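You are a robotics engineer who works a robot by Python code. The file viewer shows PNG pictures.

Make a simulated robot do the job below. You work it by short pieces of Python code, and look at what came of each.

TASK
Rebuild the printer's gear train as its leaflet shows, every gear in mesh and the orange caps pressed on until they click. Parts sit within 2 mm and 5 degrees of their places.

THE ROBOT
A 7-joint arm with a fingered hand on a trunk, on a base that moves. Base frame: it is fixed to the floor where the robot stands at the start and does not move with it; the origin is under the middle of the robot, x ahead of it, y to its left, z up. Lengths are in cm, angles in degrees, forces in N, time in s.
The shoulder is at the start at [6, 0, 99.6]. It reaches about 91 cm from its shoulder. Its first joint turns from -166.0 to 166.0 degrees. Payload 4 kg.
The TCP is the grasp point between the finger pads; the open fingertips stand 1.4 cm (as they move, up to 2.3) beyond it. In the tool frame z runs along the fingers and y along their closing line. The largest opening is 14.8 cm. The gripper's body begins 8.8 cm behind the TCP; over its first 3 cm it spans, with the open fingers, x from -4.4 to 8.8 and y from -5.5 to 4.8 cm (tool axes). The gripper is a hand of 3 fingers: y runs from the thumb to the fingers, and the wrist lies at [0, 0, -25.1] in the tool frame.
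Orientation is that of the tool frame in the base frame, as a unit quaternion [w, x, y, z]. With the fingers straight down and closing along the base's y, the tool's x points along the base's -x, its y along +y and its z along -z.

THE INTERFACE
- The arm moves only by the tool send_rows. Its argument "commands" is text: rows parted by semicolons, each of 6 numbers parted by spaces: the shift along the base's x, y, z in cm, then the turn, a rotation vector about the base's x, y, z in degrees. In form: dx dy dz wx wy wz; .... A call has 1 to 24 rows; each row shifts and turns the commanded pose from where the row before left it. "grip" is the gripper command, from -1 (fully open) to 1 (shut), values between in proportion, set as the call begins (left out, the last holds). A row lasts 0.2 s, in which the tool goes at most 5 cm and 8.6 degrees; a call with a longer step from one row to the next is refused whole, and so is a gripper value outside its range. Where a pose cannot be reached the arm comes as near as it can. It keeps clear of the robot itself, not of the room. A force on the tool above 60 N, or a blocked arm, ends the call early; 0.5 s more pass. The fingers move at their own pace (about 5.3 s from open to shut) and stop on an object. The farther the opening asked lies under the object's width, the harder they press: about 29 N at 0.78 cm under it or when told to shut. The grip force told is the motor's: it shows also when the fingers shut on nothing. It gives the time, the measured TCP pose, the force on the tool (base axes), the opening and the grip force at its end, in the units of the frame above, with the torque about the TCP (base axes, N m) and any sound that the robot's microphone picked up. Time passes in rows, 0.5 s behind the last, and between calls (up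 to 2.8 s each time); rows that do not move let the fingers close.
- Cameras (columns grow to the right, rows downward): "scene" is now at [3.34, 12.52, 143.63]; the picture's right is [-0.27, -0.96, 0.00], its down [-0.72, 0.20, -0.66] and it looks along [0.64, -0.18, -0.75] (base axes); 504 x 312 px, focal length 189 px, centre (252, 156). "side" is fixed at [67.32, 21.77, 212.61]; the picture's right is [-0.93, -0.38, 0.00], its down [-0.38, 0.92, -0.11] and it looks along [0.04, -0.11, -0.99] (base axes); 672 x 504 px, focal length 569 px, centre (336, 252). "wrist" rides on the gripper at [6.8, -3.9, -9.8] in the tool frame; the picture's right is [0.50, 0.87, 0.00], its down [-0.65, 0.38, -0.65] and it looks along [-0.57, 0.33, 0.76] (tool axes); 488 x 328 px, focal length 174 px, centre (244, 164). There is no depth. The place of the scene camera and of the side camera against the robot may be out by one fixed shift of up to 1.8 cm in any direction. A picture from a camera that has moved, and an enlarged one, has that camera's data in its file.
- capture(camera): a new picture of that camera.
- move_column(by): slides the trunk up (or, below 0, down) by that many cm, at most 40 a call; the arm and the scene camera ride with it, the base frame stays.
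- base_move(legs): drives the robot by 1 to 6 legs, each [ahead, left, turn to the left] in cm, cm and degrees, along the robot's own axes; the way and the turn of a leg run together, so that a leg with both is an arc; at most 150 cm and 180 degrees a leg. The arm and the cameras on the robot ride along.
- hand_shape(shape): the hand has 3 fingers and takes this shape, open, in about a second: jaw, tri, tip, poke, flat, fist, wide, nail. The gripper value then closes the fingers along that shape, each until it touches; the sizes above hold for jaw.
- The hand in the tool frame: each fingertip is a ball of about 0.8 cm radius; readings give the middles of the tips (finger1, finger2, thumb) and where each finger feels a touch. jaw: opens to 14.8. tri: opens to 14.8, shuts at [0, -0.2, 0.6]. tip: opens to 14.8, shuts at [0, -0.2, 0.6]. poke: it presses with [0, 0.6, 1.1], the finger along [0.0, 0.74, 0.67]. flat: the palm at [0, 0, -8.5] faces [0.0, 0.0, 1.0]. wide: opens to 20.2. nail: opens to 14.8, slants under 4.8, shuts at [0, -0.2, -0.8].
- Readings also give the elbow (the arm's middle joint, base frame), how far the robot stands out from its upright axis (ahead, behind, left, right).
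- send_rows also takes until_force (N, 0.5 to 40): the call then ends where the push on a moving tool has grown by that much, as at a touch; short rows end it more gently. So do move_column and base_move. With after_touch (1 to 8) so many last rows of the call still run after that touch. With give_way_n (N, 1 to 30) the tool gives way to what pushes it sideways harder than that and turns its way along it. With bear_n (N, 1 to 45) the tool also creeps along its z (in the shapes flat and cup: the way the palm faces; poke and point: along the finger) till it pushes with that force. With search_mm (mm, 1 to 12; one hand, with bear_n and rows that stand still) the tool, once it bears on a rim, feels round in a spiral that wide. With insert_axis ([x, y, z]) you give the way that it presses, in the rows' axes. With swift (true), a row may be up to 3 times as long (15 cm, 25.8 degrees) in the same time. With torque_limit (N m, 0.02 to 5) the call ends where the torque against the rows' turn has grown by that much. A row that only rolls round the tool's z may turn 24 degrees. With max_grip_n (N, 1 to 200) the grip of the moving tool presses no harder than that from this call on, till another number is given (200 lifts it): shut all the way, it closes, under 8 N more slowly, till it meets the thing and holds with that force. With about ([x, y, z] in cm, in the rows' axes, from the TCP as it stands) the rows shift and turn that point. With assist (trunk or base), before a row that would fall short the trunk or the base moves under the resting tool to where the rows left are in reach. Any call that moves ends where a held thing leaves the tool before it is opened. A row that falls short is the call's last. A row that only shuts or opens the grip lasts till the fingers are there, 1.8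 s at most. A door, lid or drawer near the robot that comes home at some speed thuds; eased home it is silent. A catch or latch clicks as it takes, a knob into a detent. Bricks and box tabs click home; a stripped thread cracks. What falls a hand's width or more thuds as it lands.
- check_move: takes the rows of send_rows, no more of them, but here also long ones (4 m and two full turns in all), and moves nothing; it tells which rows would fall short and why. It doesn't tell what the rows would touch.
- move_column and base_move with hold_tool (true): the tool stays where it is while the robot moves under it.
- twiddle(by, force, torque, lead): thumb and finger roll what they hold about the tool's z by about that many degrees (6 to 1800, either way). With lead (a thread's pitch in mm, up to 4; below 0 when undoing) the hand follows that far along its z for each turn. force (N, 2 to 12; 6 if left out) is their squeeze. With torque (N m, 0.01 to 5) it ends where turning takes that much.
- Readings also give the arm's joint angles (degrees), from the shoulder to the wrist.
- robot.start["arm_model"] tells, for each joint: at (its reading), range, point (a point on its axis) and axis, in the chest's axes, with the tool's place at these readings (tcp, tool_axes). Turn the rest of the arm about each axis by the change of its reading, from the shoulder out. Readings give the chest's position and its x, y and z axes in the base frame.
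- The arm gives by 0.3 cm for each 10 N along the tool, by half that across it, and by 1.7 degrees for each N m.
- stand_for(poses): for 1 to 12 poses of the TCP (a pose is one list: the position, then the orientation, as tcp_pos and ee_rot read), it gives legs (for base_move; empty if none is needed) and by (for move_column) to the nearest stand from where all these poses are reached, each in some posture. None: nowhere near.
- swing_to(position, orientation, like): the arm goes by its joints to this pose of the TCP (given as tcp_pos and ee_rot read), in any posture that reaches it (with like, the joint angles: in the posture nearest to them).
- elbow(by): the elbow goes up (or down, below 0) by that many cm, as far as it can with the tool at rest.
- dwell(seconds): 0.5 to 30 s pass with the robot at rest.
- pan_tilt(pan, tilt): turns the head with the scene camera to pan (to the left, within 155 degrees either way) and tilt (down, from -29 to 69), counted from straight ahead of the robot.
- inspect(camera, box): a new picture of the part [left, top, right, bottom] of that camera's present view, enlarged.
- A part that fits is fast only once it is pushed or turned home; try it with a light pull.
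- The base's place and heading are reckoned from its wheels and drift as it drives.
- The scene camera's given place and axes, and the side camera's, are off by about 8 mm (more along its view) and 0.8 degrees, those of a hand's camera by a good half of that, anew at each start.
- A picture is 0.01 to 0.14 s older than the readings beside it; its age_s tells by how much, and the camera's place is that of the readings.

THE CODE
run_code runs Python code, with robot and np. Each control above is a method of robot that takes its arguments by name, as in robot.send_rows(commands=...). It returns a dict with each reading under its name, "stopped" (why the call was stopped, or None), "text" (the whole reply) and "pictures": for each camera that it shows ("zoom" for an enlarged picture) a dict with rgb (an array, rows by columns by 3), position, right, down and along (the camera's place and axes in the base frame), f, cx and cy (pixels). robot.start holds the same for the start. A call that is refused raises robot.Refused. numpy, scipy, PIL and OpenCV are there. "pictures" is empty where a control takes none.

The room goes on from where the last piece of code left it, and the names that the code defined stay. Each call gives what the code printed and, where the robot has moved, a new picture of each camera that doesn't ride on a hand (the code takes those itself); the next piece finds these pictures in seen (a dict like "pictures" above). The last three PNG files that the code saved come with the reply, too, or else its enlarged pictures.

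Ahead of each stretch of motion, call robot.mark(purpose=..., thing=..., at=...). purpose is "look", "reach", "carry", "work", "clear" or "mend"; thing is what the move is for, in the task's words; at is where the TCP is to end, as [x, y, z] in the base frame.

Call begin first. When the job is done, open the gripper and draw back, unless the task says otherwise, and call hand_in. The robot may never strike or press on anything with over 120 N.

Request:
begin()

```text
The code runs in /workdir/runs/start0.
t: 0.0
tcp_pos: [35.94, 10.1, 112.56]
ee_rot: [0.001, 0.0, 1.0, 0.0]
contact_force: [0.4, 0.4, -0.8]
torque: [-0.01, -0.02, -0.03]
grip_width: 14.77
finger_force: 0.0
shape: jaw
fingertips: [[7.09, 4.11, 0.65], [-7.09, 4.16, 0.61], [-0.04, -8.23, 0.61]]
joint angles: [-45.0, -8.0, -22.9, 96.2, -3.1, 91.1, -67.7]
elbow: [6.0, -2.06, 133.51]
trunk travel left (down, up): [-43.1, 15.9]
robot x, y, heading: [0.02, 0.15, -0.2]
stands out: [44.3, 32.5, 32.0, 31.4]
chest position: [0.1, -0.1, 99.61]
chest axes: [[1.0, 0.0, 0.0], [0.0, 1.0, -0.0001], [0.0, 0.0001, 1.0]]
head pan, tilt: [-15.5, 48.7]
at 0 s; pictures: scene, side
```

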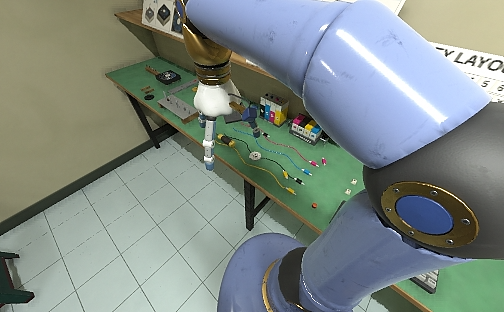

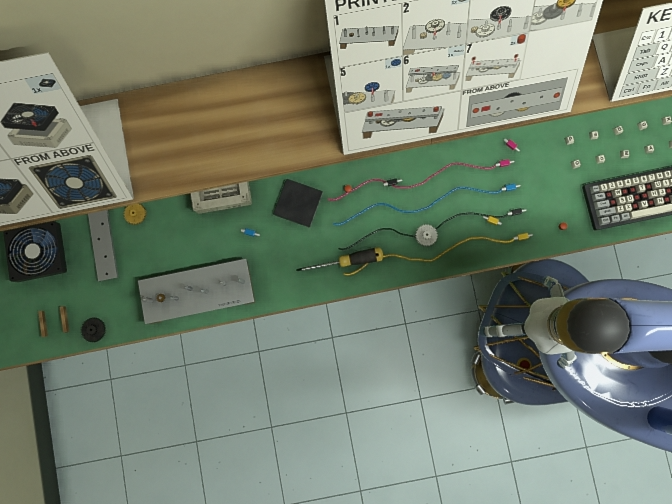

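```python
print(robot.start.keys())
print(robot.start['arm_model'])
from PIL import Image
def zoom(cam, box, name=None):
    r=robot.inspect(camera=cam, box=box)
    p=r['pictures']['zoom']
    if name: Image.fromarray(p['rgb']).save(name)
    return p
p=zoom('side',[320,0,610,160],'a.png'); print(p['rgb'].shape, {k:v for k,v in p.items() if k!='rgb'})
p=zoom('side',[0,180,270,360],'b.png')
p=zoom('side',[270,130,600,300],'c.png')
```

```text
dict_keys(['stopped', 'text', 't', 'tcp_pos', 'ee_rot', 'contact_force', 'torque', 'grip_width', 'finger_force', 'shape', 'fingertips', 'joint angles', 'elbow', 'trunk travel left (down, up)', 'robot x, y, heading', 'stands out', 'chest position', 'chest axes', 'head pan, tilt', 'pictures', 'arm_model'])
{'at': [-45.03, -8.0, -22.88, 96.24, -3.14, 91.1, -67.7], 'range': [[-164.0, 164.0], [-84.0, 118.0], [-147.0, 147.0], [2.0, 147.0], [-164.0, 164.0], [-115.0, 115.0], [-172.0, 172.0]], 'point': [[6.0, -0.01, -16.17], [6.0, -0.01, 0.02], [5.01, -1.0, 10.02], [6.05, -1.97, 33.82], [15.63, 1.74, 37.67], [35.97, 10.09, 38.11], [35.98, 10.08, 31.11]], 'axis': [[0.0, 0.0001, -1.0], [-0.7075, 0.7067, 0.0001], [-0.0983, -0.0985, 0.9903], [-0.3798, 0.9235, 0.0542], [0.9251, 0.3793, 0.0198], [-0.3794, 0.9252, -0.0005], [0.0007, -0.0003, -1.0]], 'slides': [False, False, False, False, False, False, False], 'tcp': [35.99, 10.08, 13.04], 'tool_axes': [[-1.0, 0.0001, -0.0007], [0.0001, 1.0, -0.0003], [0.0007, -0.0003, -1.0]]}
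(504, 672, 3) {'position': array([ 67.32,  21.77, 212.61]), 'right': array([-0.9252, -0.3796,  0.    ]), 'down': array([-0.377 ,  0.919 , -0.1149]), 'along': array([ 0.0436, -0.1063, -0.9934]), 'f': 1318.7, 'cx': 37.1, 'cy': 583.9, 'age_s': 0.045}
at 0 s; pictures: a.png, b.png, c.png
```

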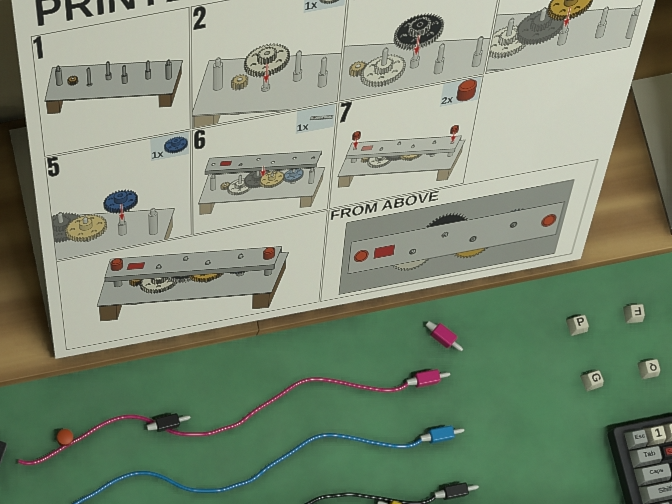

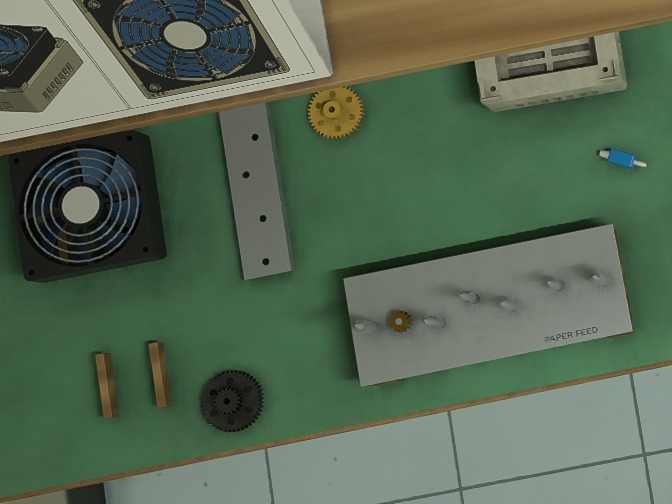

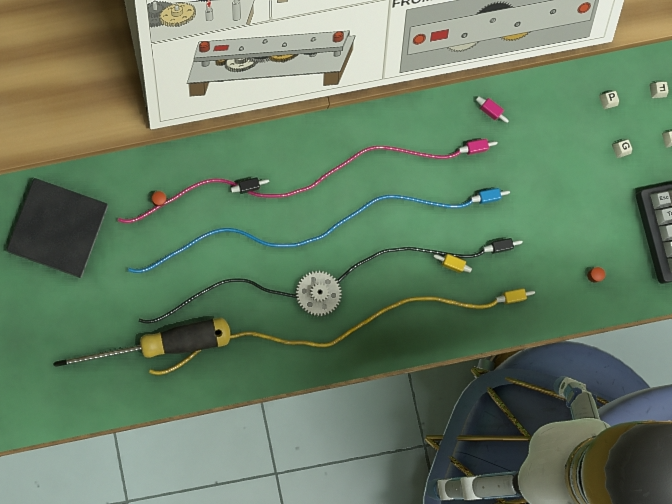

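```python
p=zoom('side',[330,0,470,105],'a.png')
p=zoom('side',[460,0,600,105],'b.png')
p=zoom('side',[455,65,575,155],'c.png')
```

```text
at 0 s; pictures: a.png, b.png, c.png
```

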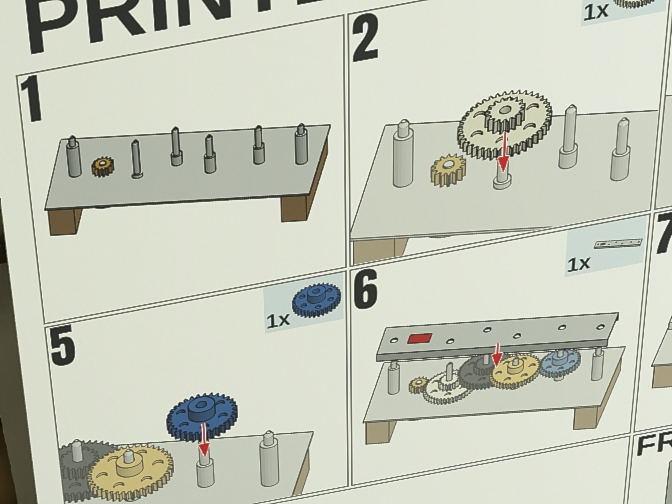

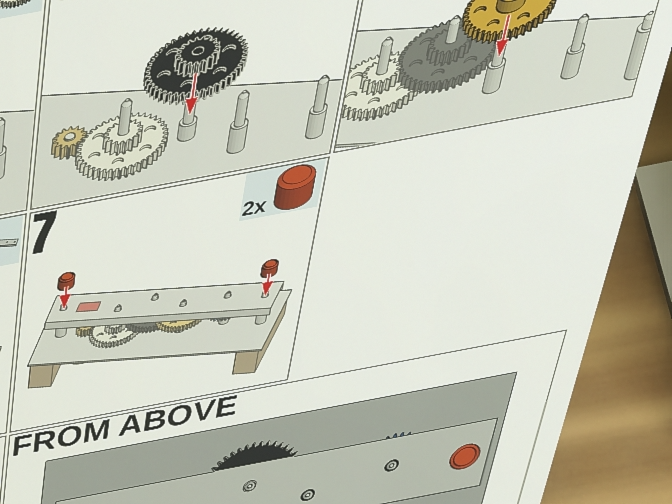

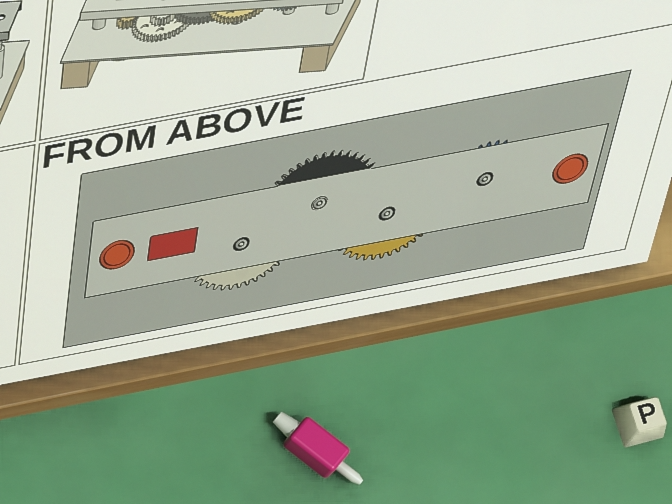

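```python
p=zoom('scene',[100,40,226,130],'a.png');print(p['rgb'].shape)
p=zoom('scene',[200,80,370,220],'b.png')
p=zoom('side',[335,50,475,155],'c.png')
```

```text
(312, 504, 3)
at 0 s; pictures: a.png, b.png, c.png
```

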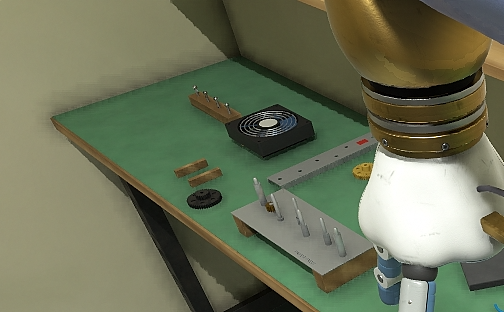

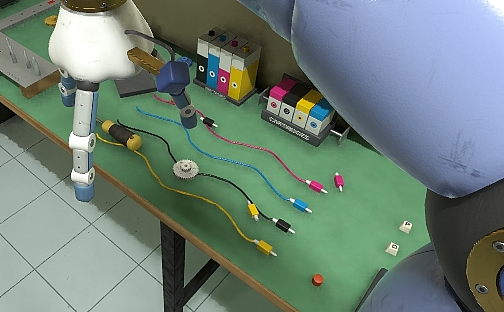

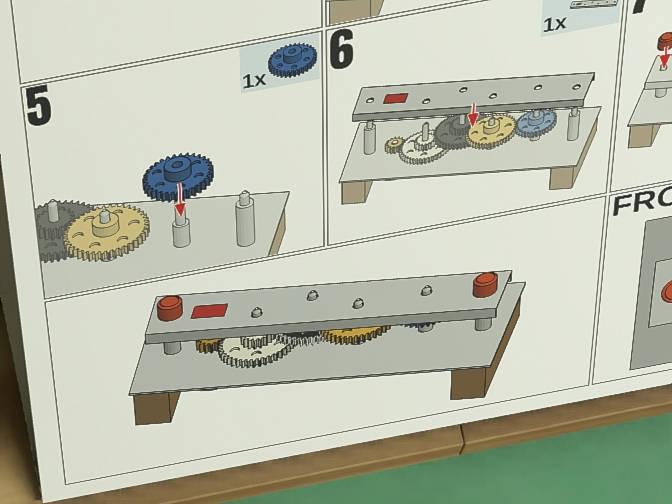

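```python
import cv2
from scipy.spatial.transform import Rotation as Rot
def ray(p,u,v):
    d=np.array(p['along'])+np.array(p['right'])*(u-p['cx'])/p['f']+np.array(p['down'])*(v-p['cy'])/p['f']
    return np.array(p['position'],float), d/np.linalg.norm(d)
def onz(p,u,v,z):
    o,d=ray(p,u,v); return o+d*(z-o[2])/d[2]
def proj(p,X):
    d=np.array(X,float)-p['position']
    w=d@np.array(p['along'])
    return np.stack([p['cx']+p['f']*(d@np.array(p['right']))/w, p['cy']+p['f']*(d@np.array(p['down']))/w],-1)
def tri(obs):
    A=np.zeros((3,3));b=np.zeros(3)
    for p,u,v in obs:
        o,d=ray(p,u,v);M=np.eye(3)-np.outer(d,d);A+=M;b+=M@o
    X=np.linalg.solve(A,b)
    return X,[np.linalg.norm(np.cross(X-ray(p,u,v)[0],ray(p,u,v)[1])) for p,u,v in obs]
def cap(cam,name=None,scale=1):
    p=robot.capture(camera=cam)['pictures'][cam]
    if name:
        im=Image.fromarray(p['rgb']); im=im.resize((im.width*scale,im.height*scale),Image.BICUBIC); im.save(name)
    return p
np.set_printoptions(precision=2,suppress=True)
w0=cap('wrist','a.png',2)
sc=zoom('scene',[200,80,370,220]); si=zoom('side',[270,130,600,300])
print('cap',tri([(sc,317.5,279),(si,597,273)]))
print('white',tri([(sc,186,168),(si,319.5,292)]))
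sc2=zoom('scene',[100,40,226,130]); si2=zoom('side',[0,180,270,360])
print('black',tri([(sc2,204,195),(si2,227,401)]))
print('fan',tri([(sc2,268,123),(si2,81,205)]))
print('hole',tri([(sc2,281,178),(si2,265,262)]))
print('base corner',tri([(sc2,232,212),(si2,362,385)]),tri([(sc2,322,275),(si2,632,331)]))
zoom('side',[130,245,260,335],'b.png');zoom('side',[80,190,200,280],'c.png')
```

```text
cap (array([ 27.  , -17.23,  82.73]), [np.float64(0.5491468891330266), np.float64(0.5491468891330119)])
white (array([55.15, -3.6 , 82.4 ]), [np.float64(0.26867105460410745), np.float64(0.26867105460410945)])
black (array([117.83,  45.13,  82.07]), [np.float64(0.2876297173310927), np.float64(0.2876297173311046)])
fan (array([136.59,  33.83,  84.68]), [np.float64(0.14581340431826076), np.float64(0.14581340431824624)])
hole (array([119.95,  32.27,  82.13]), [np.float64(0.2734520860544164), np.float64(0.27345208605440663)])
base corner (array([106.16,  38.85,  84.84]), [np.float64(0.18906077907773705), np.float64(0.18906077907772917)]) (array([85.67, 25.38, 84.85]), [np.float64(0.051650414740199296), np.float64(0.05165041474020035)])
at 0 s; pictures: a.png, b.png, c.png
```

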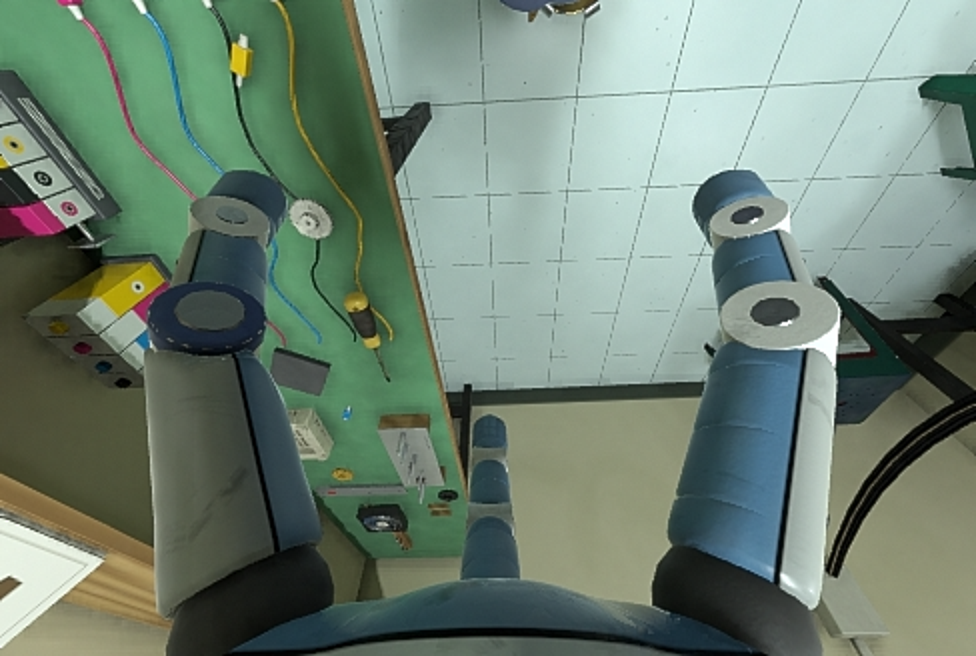

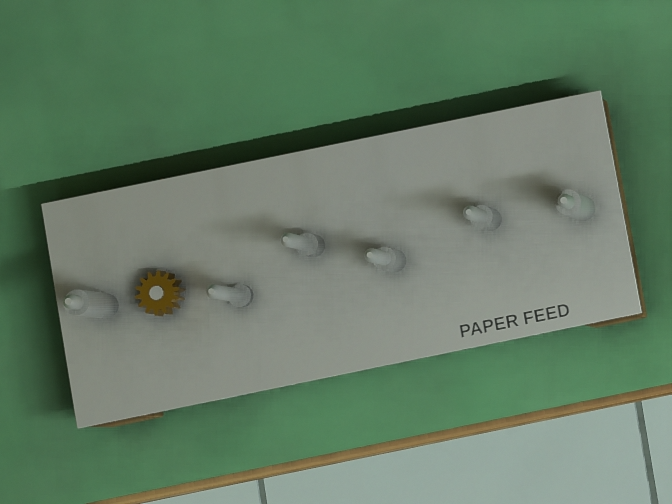

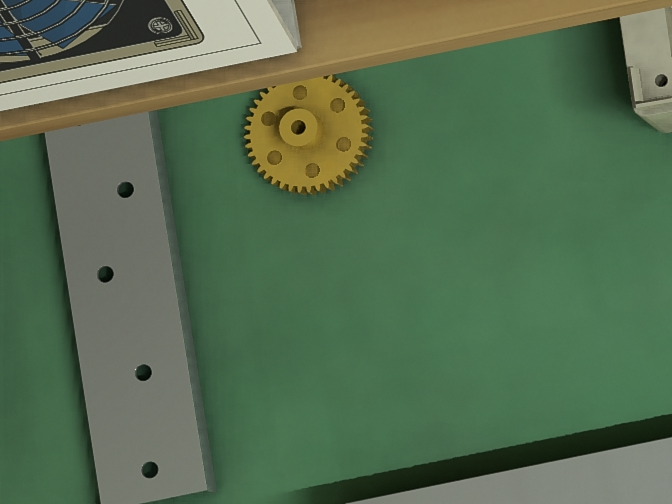

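```python
zoom('wrist',[130,165,250,285],'a.png');zoom('wrist',[0,0,190,200],'b.png');zoom('side',[540,90,672,260],'c.png')
s=robot.start['pictures']['side']
for uv in [(0,369),(250,318),(480,271)]: print(onz(s,*uv,81.5))
```

```text
[133.37  61.32  81.5 ]
[85.51 29.28 81.5 ]
[40.62 -0.8  81.5 ]
at 0 s; pictures: a.png, b.png, c.png
```

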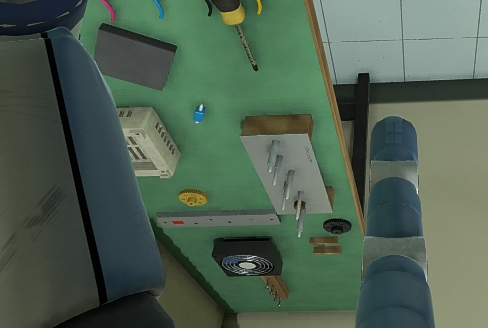

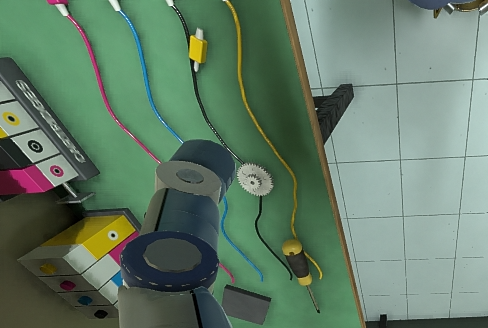

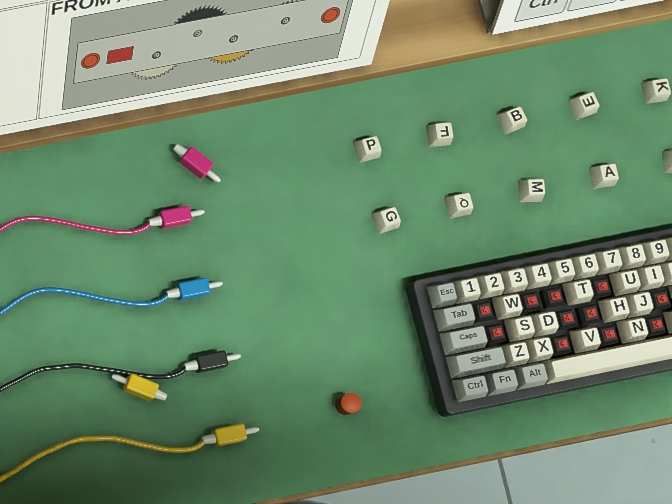

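```python
zoom('side',[255,160,367,244],'a.png');zoom('scene',[215,85,299,137],'b.png');zoom('wrist',[120,160,202,215],'c.png')
```

```text
at 0 s; pictures: a.png, b.png, c.png
```

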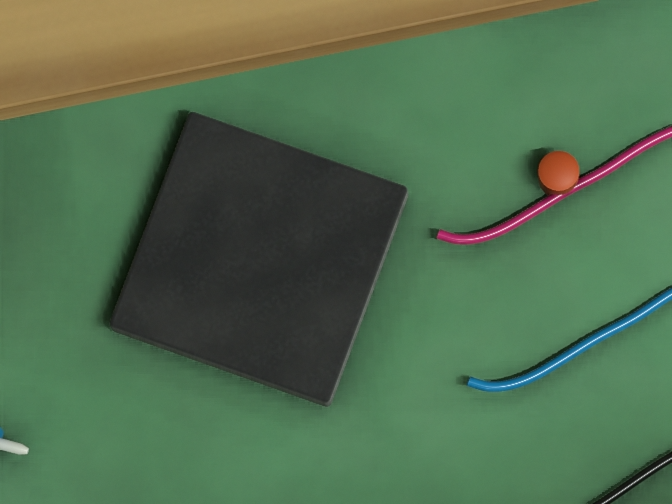

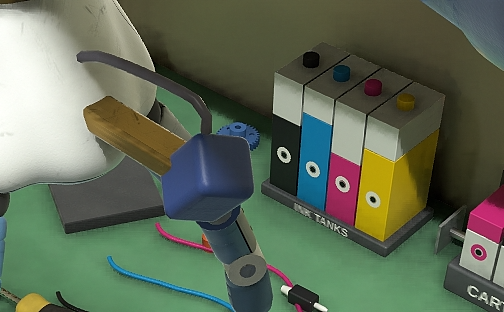

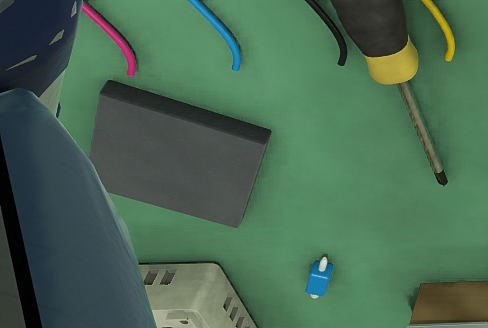

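```python
scb=zoom('scene',[215,85,299,137])
blue=onz(scb,238,128,82.5); print('blue',blue)
# bench frame: u along the bench (toward the gear base/ fan), v out of the bench towards the aisle
e0=np.array([40.62,-0.8]); eu=np.array([133.37,61.32])-e0; eu/=np.linalg.norm(eu); ev=np.array([-eu[1],eu[0]])
print(np.degrees(np.arctan2(eu[1],eu[0])))
def B(X): X=np.array(X,float); return np.array([(X[:2]-e0)@eu,(X[:2]-e0)@ev,*X[2:]])
def W(u,v,z=0): return np.array([*(e0+u*eu+v*ev),z])
for n,X in dict(blue=blue,cap1=[27,-17.23,82.7],white=[55.15,-3.6,82.4],black=[117.83,45.13,82],yellow=onz(s,134,214,82.5),cap2=onz(s,348,188.5,82.7),plate=[119.95,32.27,82],bc1=[106.16,38.85,84.8],bc2=[85.67,25.38,84.8],robot=[0,0,0]).items(): print(n,B(X))
a=zoom('scene',[100,0,300,124],'a.png'); b=zoom('side',[0,40,240,220],'b.png'); c=zoom('wrist',[0,200,190,328],'c.png')
```

```text
blue [ 90.32 -13.1   82.5 ]
33.81249117723661
blue [ 34.45 -37.87  82.5 ]
cap1 [-20.46  -6.07  82.7 ]
white [ 10.51 -10.41  82.4 ]
black [89.71 -4.8  82.  ]
yellow [ 75.88 -28.89  82.5 ]
cap2 [ 26.04 -24.85  82.7 ]
plate [ 84.32 -16.67  82.  ]
bc1 [76.52 -3.53 84.8 ]
bc2 [52.   -3.32 84.8 ]
robot [-33.3   23.27   0.  ]
at 0 s; pictures: a.png, b.png, c.png
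```

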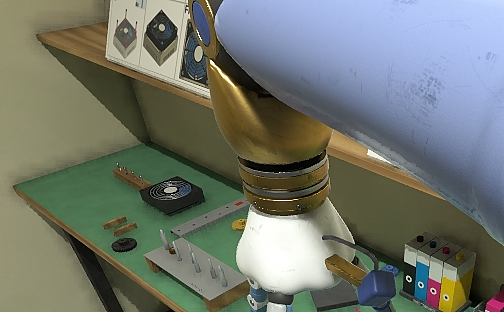

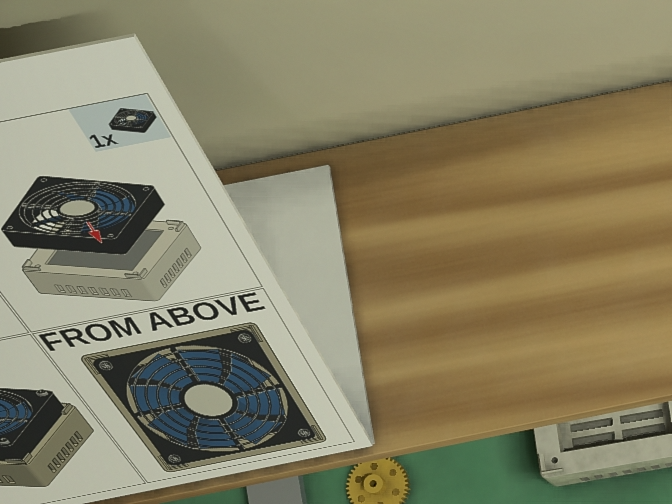

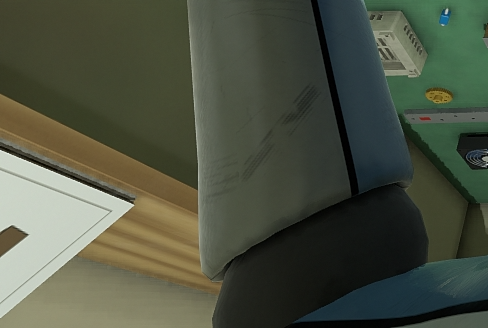

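```python
def vz(obs):
    A=[];bb=[]
    for p,u,v in obs:
        o,d=ray(p,u,v); o2=B(o)[1:]; d2=np.array([d[:2]@ev,d[2]]); n=np.array([-d2[1],d2[0]]); n/=np.linalg.norm(n); A.append(n); bb.append(n@o2)
    return np.linalg.lstsq(np.array(A),np.array(bb),rcond=None)[0]
print('shelf lower front edge',vz([(a,120,74),(b,500,434)]), vz([(a,400,183),(b,500,434)]))
print('leaflet corner',B(tri([(c,134,204),(s,343,154)])[0]),tri([(c,134,204),(s,343,154)])[1])
print('lower edge w/ wrist',vz([(c,100,146),(b,500,434)]))
print('back edge table',B(onz(a,147,141,81.5)),B(onz(a,15,186,81.5)))
print(B(s['position']))
print(robot.start['text'])
```

```text
shelf lower front edge [-23.64 110.68] [-23.65 110.63]
leaflet corner [ 27.78 -24.49 112.59] [np.float64(0.1956740618910176), np.float64(0.19567406189100614)]
lower edge w/ wrist [-23.6  110.85]
back edge table [140.87 -41.93  81.5 ] [140.7   -0.64  81.5 ]
[ 34.74   3.89 212.61]
t: 0.0
tcp_pos: [35.94, 10.1, 112.56]
ee_rot: [0.001, 0.0, 1.0, 0.0]
contact_force: [0.4, 0.4, -0.8]
torque: [-0.01, -0.02, -0.03]
grip_width: 14.77
finger_force: 0.0
shape: jaw
fingertips: [[7.09, 4.11, 0.65], [-7.09, 4.16, 0.61], [-0.04, -8.23, 0.61]]
joint angles: [-45.0, -8.0, -22.9, 96.2, -3.1, 91.1, -67.7]
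elbow: [6.0, -2.06, 133.51]
trunk travel left (down, up): [-43.1, 15.9]
robot x, y, heading: [0.02, 0.15, -0.2]
stands out: [44.3, 32.5, 32.0, 31.4]
chest position: [0.1, -0.1, 99.61]
chest axes: [[1.0, 0.0, 0.0], [0.0, 1.0, -0.0001], [0.0, 0.0001, 1.0]]
head pan, tilt: [-15.5, 48.7]
at 0 s; pictures: none, as the robot has not moved
```

```python
a=zoom('side',[470,250,672,402],'a.png'); b=zoom('scene',[130,0,350,180],'b.png'); c=zoom('scene',[170,115,270,177],'c.png')
wr=np.array([35.97,10.09,137.7])
print(proj(a,wr),a['f']/((wr-a['position'])@a['along']), proj(b,wr))
tcp=np.array(robot.start['tcp_pos'])
R0=np.diag([-1,1,-1])
for t in robot.start['fingertips']:
    X=tcp+R0@np.array(t); print(proj(a,X),proj(b,X),proj(c,X),c['f']/((X-c['position'])@c['along']), proj(w0,X)*2)
```

```text
[407.21 252.77] 25.399002868718362 [191.5   12.17]
[289.78 370.54] [203.29 293.42] [211.19 273.13] 23.92427714765975 [725.9  190.63]
[ 37.01 268.09] [190.35 220.04] [173.61  60.07] 19.517006212715305 [489.29 426.66]
[242.46 101.99] [283.78 236.04] [444.88 106.55] 20.48475651566869 [248.57 191.45]
at 0 s; pictures: a.png, b.png, c.png
```

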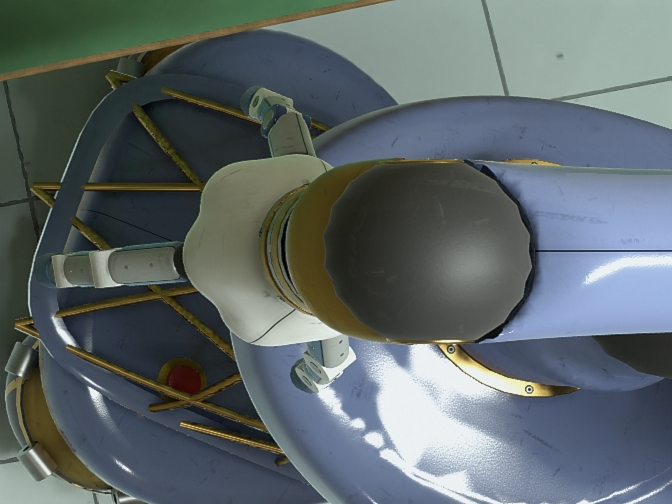

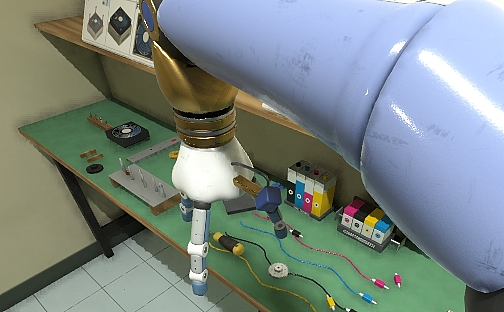

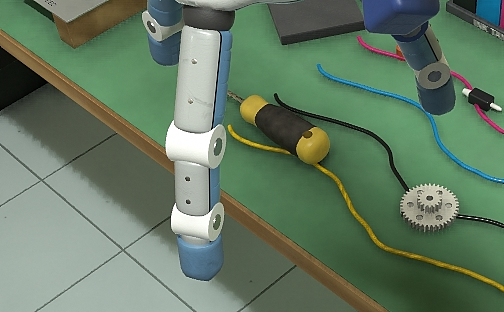

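```python
def zc(cam,X,w,name=None,base=None):
    p=robot.capture(camera=cam)['pictures'][cam] if base is None else base
    H,Wd=p['rgb'].shape[:2]; u,v=proj(p,X); h=w*H/Wd
    l=min(max(0,u-w/2),Wd-w); t=min(max(0,v-h/2),H-h)
    return zoom(cam,[int(round(l)),int(round(t)),int(round(l+w)),int(round(t+h))],name)
def mosaic(ps,name,cols=2):
    ims=[p['rgb'] if isinstance(p,dict) else p for p in ps]
    h=max(i.shape[0] for i in ims); w=max(i.shape[1] for i in ims); rows=(len(ims)+cols-1)//cols
    M=np.zeros((rows*h,cols*w,3),np.uint8)
    for k,i in enumerate(ims): M[(k//cols)*h:(k//cols)*h+i.shape[0],(k%cols)*w:(k%cols)*w+i.shape[1]]=i
    Image.fromarray(M).save(name)
Xw=[55.15,-3.6,82.4];Xk=[117.83,45.13,82];Xy=W(75.88,-28.89,82.5)
s_w=zc('side',Xw,44);s_k=zc('side',Xk,44);s_y=zc('side',Xy,44);s_p=zc('side',onz(s,161,297,85),44)
mosaic([s_w,s_k,s_y,s_p],'a.png')
c_w=zc('scene',Xw,24);c_k=zc('scene',Xk,20);w_w=zc('wrist',Xw,45);w_y=zc('wrist',Xy,24); w_k=zc('wrist',Xk,24); c_b=zc('scene',blue,20)
mosaic([c_w,c_k,w_w,w_y,w_k,c_b],'b.png')
c_base=zc('scene',W(64,-8,86),56); w_base=zc('wrist',W(64,-8,86),75)
mosaic([c_base,w_base],'c.png')
print([p['f'] for p in (s_w,c_w,w_w)])
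```

```text
[8691.1, 3024.3, 1883.6]
at 0 s; pictures: a.png, b.png, c.png
```

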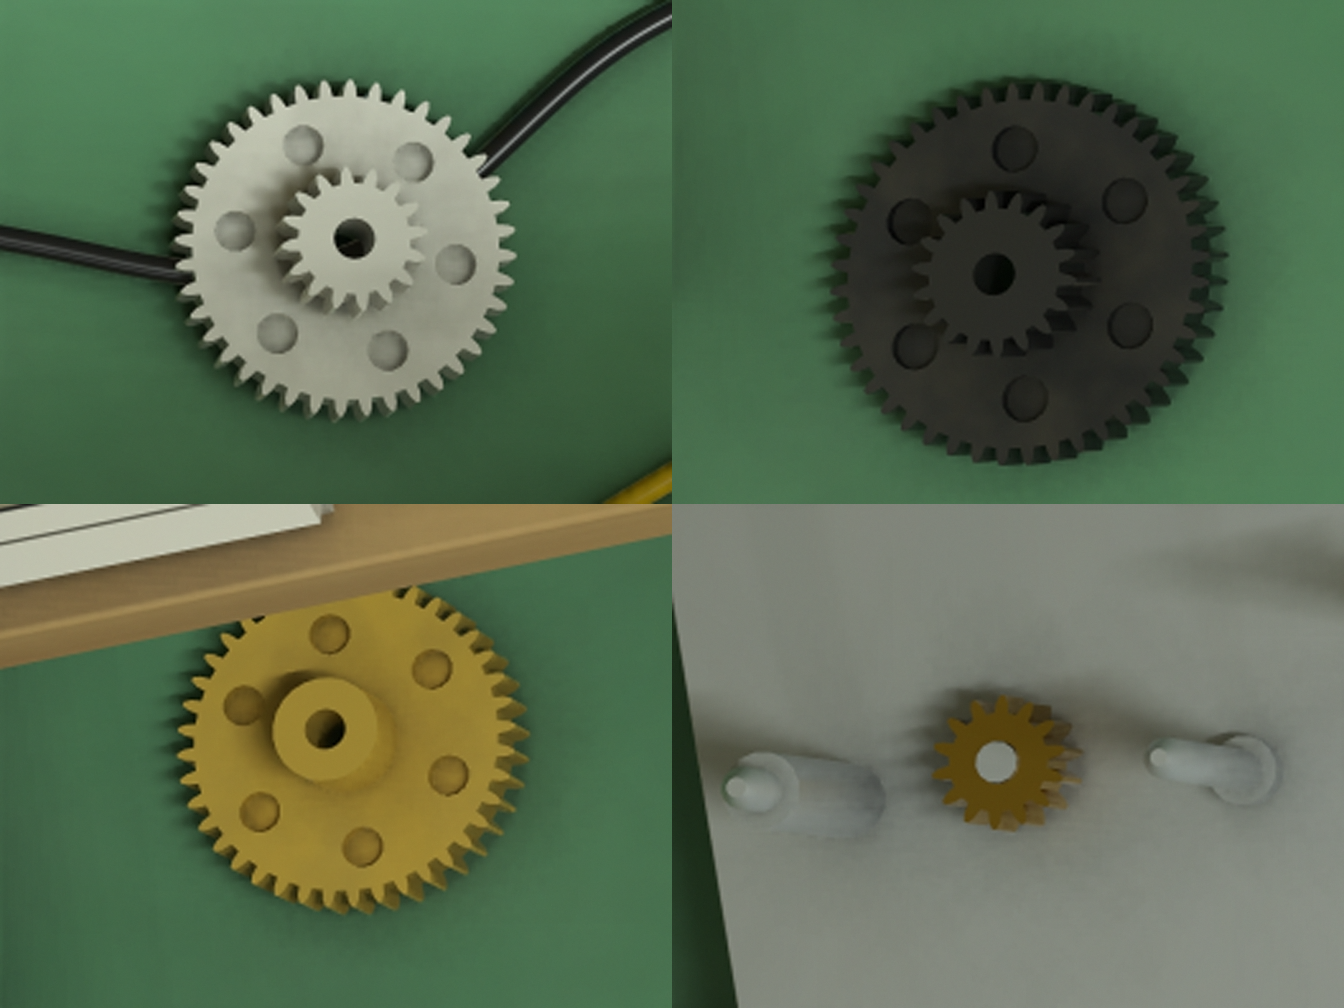

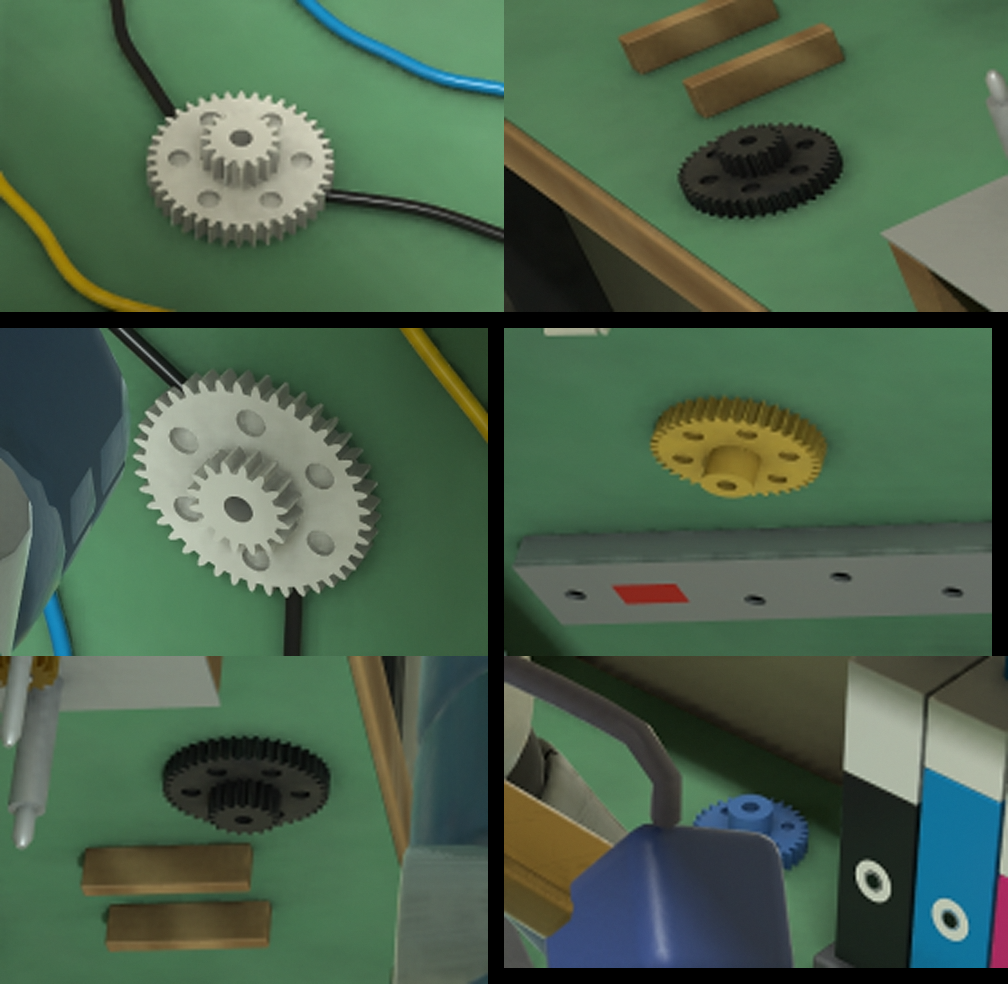

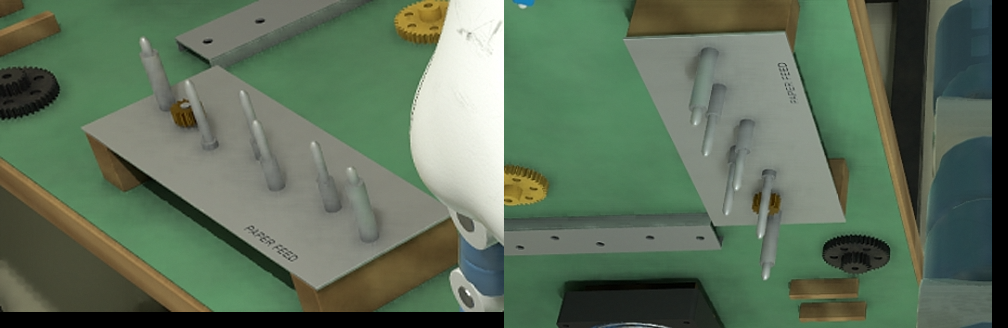

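```python
s_b1=zoom('side',[135,266,205,326]); s_b2=zoom('side',[190,254,260,308])
mosaic([s_b1,s_b2],'a.png')
c_b1=zc('scene',W(71,-8,87),28); c_b2=zc('scene',W(58,-8,86.5),34); w_b1=zc('wrist',W(70,-8,87.5),42); w_b2=zc('wrist',W(57,-8,86),55)
mosaic([c_b1,c_b2,w_b1,w_b2],'b.png')
sc0=robot.start['pictures']['scene']
print('legs',B(onz(sc0,250,229,0)),B(onz(sc0,158,147,0)))
print(proj(s,[0,0,0]),proj(s,[20,0,80]),proj(s,[20,0,40]))
```

```text
legs [11.99 -7.19  0.  ] [142.14  -8.63   0.  ]
[526.65 332.54] [560.41 308.36] [508.48 310.55]
at 0 s; pictures: a.png, b.png
```

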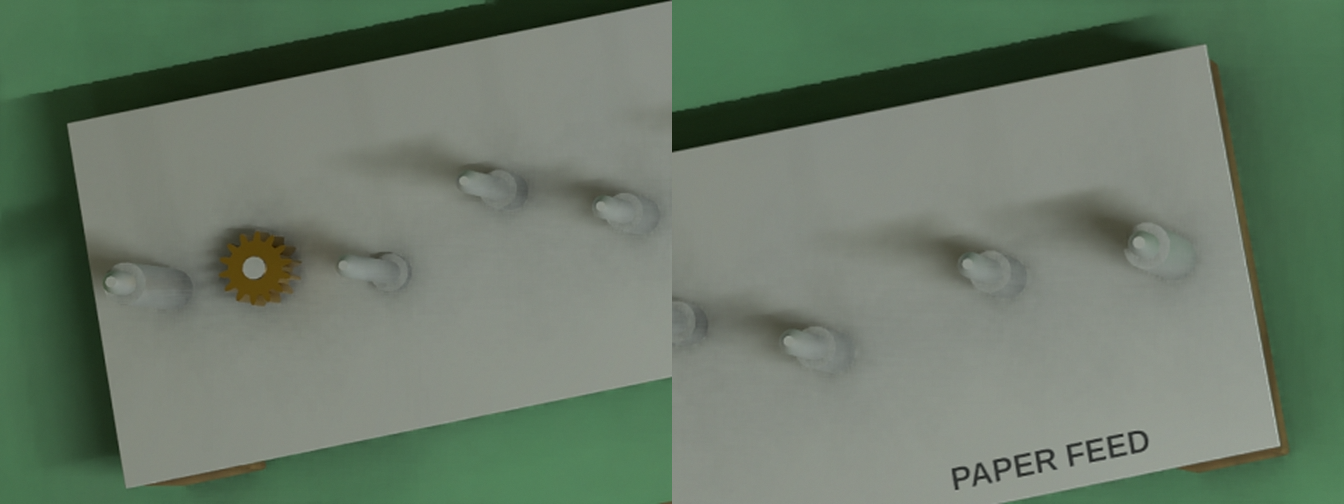

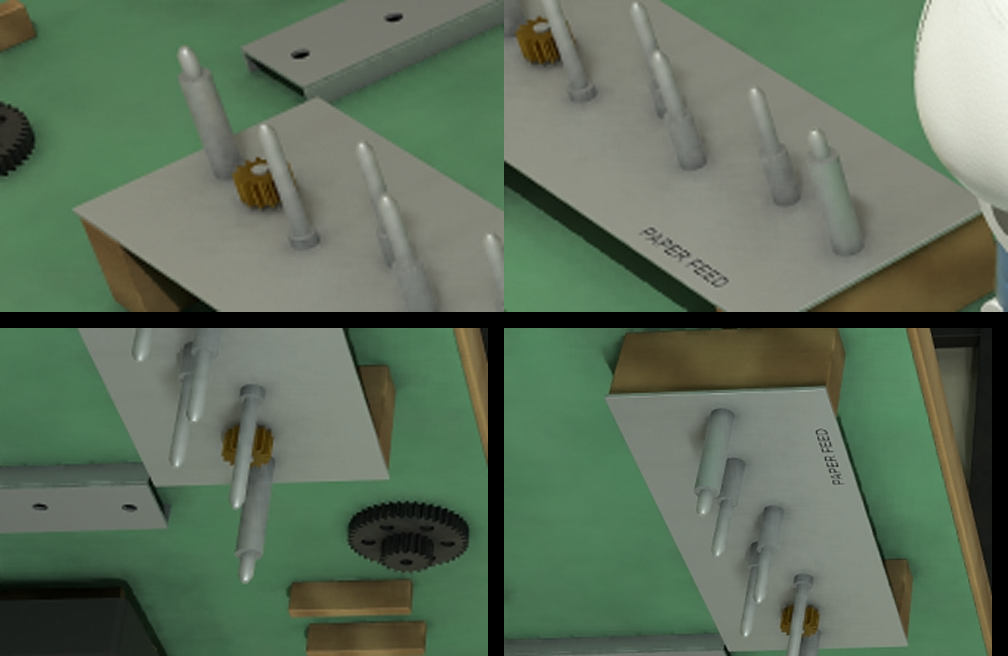

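```python
from scipy.optimize import least_squares
OBS=[]  # (name, pic, cam, station, u, v, sigma_px_native)
F0={'side':569,'scene':189,'wrist':174}
def ob(p,cam,st,d,off=(0,0),sig=1.5):
    p['cam']=cam;p['st']=st
    for n,(u,v) in d.items(): OBS.append((n,p,u-off[0],v-off[1],sig))
CAL={'side':np.zeros(6),'scene':np.zeros(6),'wrist':np.zeros(6)}; ST={0:np.zeros(3)}; STC={0:np.zeros(3)}; PTS={}
def st2w(X,st,S=None):
    S=ST if S is None else S
    if st==0: return np.array(X,float)
    c=STC[st];return Rot.from_euler('z',S[st][2],degrees=True).apply(np.array(X,float)-c)+c+np.array([S[st][0],S[st][1],0])
def w2st(X,st):
    c=STC[st];return Rot.from_euler('z',-ST[st][2],degrees=True).apply(np.array(X,float)-c-np.array([ST[st][0],ST[st][1],0]))+c
def corr(p,cam=None,st=None,C=None,S=None):
    C=CAL if C is None else C; S=ST if S is None else S
    cam=p['cam'] if cam is None else cam; st=p.get('st',0) if st is None else st
    M=np.array([p['right'],p['down'],p['along']]).T; c=C[cam]
    pos=np.array(p['position'])+M@c[:3]; M=M@Rot.from_rotvec(c[3:],degrees=True).as_matrix()
    if cam!='side' and st!=0:
        pos=st2w(pos,st,S); M=Rot.from_euler('z',S[st][2],degrees=True).as_matrix()@M
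    q=dict(p);q.update(position=pos,right=M[:,0],down=M[:,1],along=M[:,2]);return q
EXTRA=[]
def BA(verbose=True):
    names=sorted({o[0] for o in OBS}); names=[n for n in names if sum(o[0]==n for o in OBS)>1]
    P0=[tri([(corr(o[1]),o[2],o[3]) for o in OBS if o[0]==n])[0] for n in names]
    sts=[k for k in ST if k!=0]
    x0=np.concatenate([CAL['side'],CAL['scene'],CAL['wrist']]+[ST[k] for k in sts]+P0)
    def un(x):
        C={'side':x[0:6],'scene':x[6:12],'wrist':x[12:18]};S={0:np.zeros(3)}
        for i,k in enumerate(sts): S[k]=x[18+3*i:21+3*i]
        P=dict(zip(names,x[18+3*len(sts):].reshape(-1,3)));return C,S,P
    use=[o for o in OBS if o[0] in names]
    groups={}
    for o in use: groups.setdefault(id(o[1]),[]).append(o)
    use=[o for g in groups.values() for o in g]
    def res(x):
        C,S,P=un(x);r=[]
        for g in groups.values():
            q=corr(g[0][1],C=C,S=S)
            r.append(((proj(q,np.array([P[o[0]] for o in g]))-np.array([[o[2],o[3]] for o in g]))/np.array([[o[4]] for o in g])).ravel())
        r.append(C['side']/np.array([1,1,1.5,.6,.6,.6]));r.append(C['scene']/np.array([1,1,1.3,.6,.6,.6]));r.append(C['wrist']/np.array([.3,.3,.4,.35,.35,.35]))
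        for k in sts: r.append(S[k]/np.array([3,3,3]))
        for e in EXTRA: r.append(np.atleast_1d(e(C,S,P)))
        return np.concatenate(r)
    sol=least_squares(res,x0,loss='soft_l1',f_scale=2.0);C,S,P=un(sol.x);CAL.update(C);ST.update(S);PTS.update(P)
    r=sol.fun[:2*len(use)].reshape(-1,2)
    if verbose:
        print('rms',np.sqrt((r**2).mean()),CAL,ST)
        for o,e in zip(use,r):
            if np.abs(e).max()>2.5: print(' big',o[0],o[1]['cam'],o[1]['st'],e)
ob(s_w,'side',0,dict(wb=(354,238),wd1=(234,230),wd2=(303,145),wd3=(413,162),wd4=(455,264),wd5=(387,350),wd6=(277,332)))
ob(c_w,'scene',0,dict(wb=(241,138),wd3=(301,160),wd4=(270,199),wd5=(209,198),wd6=(179,158)))
ob(w_w,'wrist',0,dict(wb=(238,181),wd3=(184,112),wd4=(251,95),wd5=(319,148),wd6=(321,215)))
ob(s_k,'side',0,dict(kb=(994,274)),(672,0)); ob(c_k,'scene',0,dict(kb=(748,141)),(504,0)); ob(w_k,'wrist',0,dict(kb=(243,820)),(0,656))
ob(s_y,'side',0,dict(yb=(325,729)),(0,504)); ob(w_y,'wrist',0,dict(yb=(726,485)),(504,328))
ob(s_b1,'side',0,dict(c1=(67,123),c2=(126,488),p0=(112,284),m=(254,267),p1=(345,266),p2=(466,181),p3=(602,207)))
ob(s_b2,'side',0,dict(c3=(1280,446),c4=(1206,44),p4=(968,266),p5=(1140,242)),(672,0))
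ob(c_b1,'scene',0,dict(c1=(318,97),c2=(74,210),p0=(185,49),p1=(265,126),p2=(364,144),p3=(386,197),m=(259,169)))
ob(c_b2,'scene',0,dict(p4=(756,90),p5=(816,131)),(504,0))
ob(w_b1,'wrist',0,dict(c1=(152,486),c2=(388,478),p0=(246,581),p1=(236,505),p2=(176,464),p3=(195,418)),(0,328))
ob(w_b2,'wrist',0,dict(c3=(826,389),c4=(606,396),p4=(718,554),p5=(703,512)),(504,328))
EXTRA.append(lambda C,S,P: np.array([P[k][2]-P['c1'][2] for k in ('c2','c3','c4')])/0.02)
BA()
for n,X in PTS.items(): print(n,X,B(X))
```

```text
rms 0.33776292470248115 {'side': array([-0.38,  0.09,  0.58,  0.09, -0.15,  0.2 ]), 'scene': array([-0.09,  0.54, -0.21,  0.26,  0.2 , -0.35]), 'wrist': array([-0.04,  0.02, -0.07, -0.04,  0.2 ,  0.14])} {0: array([0., 0., 0.])}
c1 [112.67  30.99  83.84] [ 77.56 -13.68  83.84]
c2 [107.17  39.25  83.83] [77.58 -3.75 83.83]
c3 [86.5  25.5  83.84] [52.75 -3.68 83.84]
c4 [91.96 17.24 83.84] [ 52.7  -13.59  83.84]
kb [118.61  45.36  81.79] [90.49 -5.05 81.79]
m [106.04  32.56  85.07] [72.91 -8.69 85.07]
p0 [108.17  33.99  88.68] [75.48 -8.68 88.68]
p1 [102.88  31.34  88.37] [69.61 -7.94 88.37]
p2 [100.87  28.15  88.37] [66.17 -9.47 88.37]
p3 [97.34 27.46 88.36] [62.85 -8.09 88.36]
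p4 [94.22 24.25 88.33] [58.47 -9.01 88.33]
p5 [90.66 22.25 88.61] [54.41 -8.7  88.61]
wb [55.81 -3.72 81.96] [ 11.   -10.88  81.96]
wd3 [55.32 -5.32 81.09] [  9.7  -11.93  81.09]
wd4 [54.16 -4.09 81.1 ] [  9.42 -10.27  81.1 ]
wd5 [54.65 -2.48 81.1 ] [10.72 -9.21 81.1 ]
wd6 [56.29 -2.1  81.07] [12.3  -9.8  81.07]
yb [120.97  17.15  81.73] [ 76.74 -29.8   81.73]
at 0 s; pictures: none, as the robot has not moved
```

```python
LAST=robot.start
def Rq(q): return Rot.from_quat([q[1],q[2],q[3],q[0]])
def qR(R): q=R.as_quat(); return [q[3],q[0],q[1],q[2]]
RD=Rot.from_matrix(np.diag([-1.,1,-1]))
def Rz(a): return Rot.from_euler('z',a,degrees=True)
def down(psi): return Rz(psi)*RD
def gv(w): return float(np.clip(1-2*w/14.8,-1,1))
def pose(): return np.array(LAST['tcp_pos'],float),Rq(LAST['ee_rot'])
def show(r,keys=('t','tcp_pos','ee_rot','contact_force','torque','grip_width','finger_force','fingertips','joint angles','elbow')):
    print(r['text'])
def rows_txt(rows): return '; '.join(' '.join('%.3f'%x for x in r) for r in rows)
def send(rows,quiet=False,**kw):
    global LAST
    for i in range(0,len(rows),24):
        LAST=robot.send_rows(commands=rows_txt(rows[i:i+24]),**kw)
        if LAST['stopped']: break
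    if not quiet: show(LAST)
    return LAST
def plan(wps,v=3.5,w=7.0,start=None,blend=2,nmin=2):
    p,R=pose() if start is None else start
    segs=[]
    for q,S in wps:
        q=np.array(q,float); S=R if S is None else S
        rv=(S*R.inv()).as_rotvec(degrees=True); L=max(np.linalg.norm(q-p)/v,np.linalg.norm(rv)/w,1e-6)
        segs.append((p,R,q,rv,L)); p,R=q,S
    T=sum(s_[4] for s_ in segs); n=max(nmin,int(np.ceil(T+1.2)))
    wt=np.ones(n)
    if n>2: wt[0]=wt[-1]=0.4
    ts=np.concatenate([[0],np.cumsum(wt)])/wt.sum()*T
    def at(t):
        t=min(max(t,0),T)
        for p,R,q,rv,L in segs:
            if t<=L+1e-9: return p+(q-p)*t/L, Rot.from_rotvec(rv*t/L,degrees=True)*R
            t-=L
    P=[at(t) for t in ts]
    if len(segs)>1:
        for i in range(1,n):
            h=min(ts[i],T-ts[i],blend*0.5); P[i]=(np.mean([at(ts[i]+k*h)[0] for k in np.linspace(-1,1,9)],0),P[i][1])
    return [list(P[i+1][0]-P[i][0])+list((P[i+1][1]*P[i][1].inv()).as_rotvec(degrees=True)) for i in range(n)]
def go(wps,v=3.5,w=7.0,blend=2,nmin=2,**kw): return send(plan(wps,v,w,blend=blend,nmin=nmin),**kw)
tgt=np.array([55.6,-3.7,89.0])
rows=plan([([53.5,-2.2,95],down(-30)),(tgt,None)],v=2.4)
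print(len(rows),robot.check_move(commands=rows_txt(rows))['text'])
robot.mark(purpose='reach',thing='white gear',at=[55.7,-3.7,83.0])
send(rows,grip=gv(4.0))
print(LAST['pictures'].keys())
w1=cap('wrist','a.png',2)
w1z=zc('wrist',PTS['wb'],100,'b.png')
```

```text
16 every row is in reach
fingertips at the last pose, as now bent (base frame): [[51.6, 3.4, 88.4], [63.9, -3.7, 88.4], [51.6, -10.8, 88.4]]
t: 3.7
tcp_pos: [55.76, -3.74, 89.08]
ee_rot: [0.0, 0.258, 0.966, -0.001]
contact_force: [-0.3, 0.0, -0.2]
torque: [0.01, -0.02, -0.02]
grip_width: 3.91
finger_force: 0.1
shape: jaw
fingertips: [[2.41, 1.42, 0.58], [-2.39, 1.4, 0.71], [-0.02, -2.84, 0.64]]
joint angles: [-19.0, 33.6, -33.2, 89.7, 19.8, 62.7, -79.1]
elbow: [26.68, 5.08, 125.85]
joints allow a turn about the tool's z of: [280.0, -150.0]
trunk travel left (down, up): [-43.1, 15.9]
robot x, y, heading: [0.02, 0.15, -0.2]
stands out: [62.4, 32.5, 32.0, 31.4]
chest position: [0.1, -0.1, 99.62]
chest axes: [[1.0, 0.0, 0.0], [0.0, 1.0, -0.0001], [0.0, 0.0001, 1.0]]
head pan, tilt: [-15.5, 48.7]
dict_keys([])
at 4 s; pictures: scene, side, a.png, b.png
```

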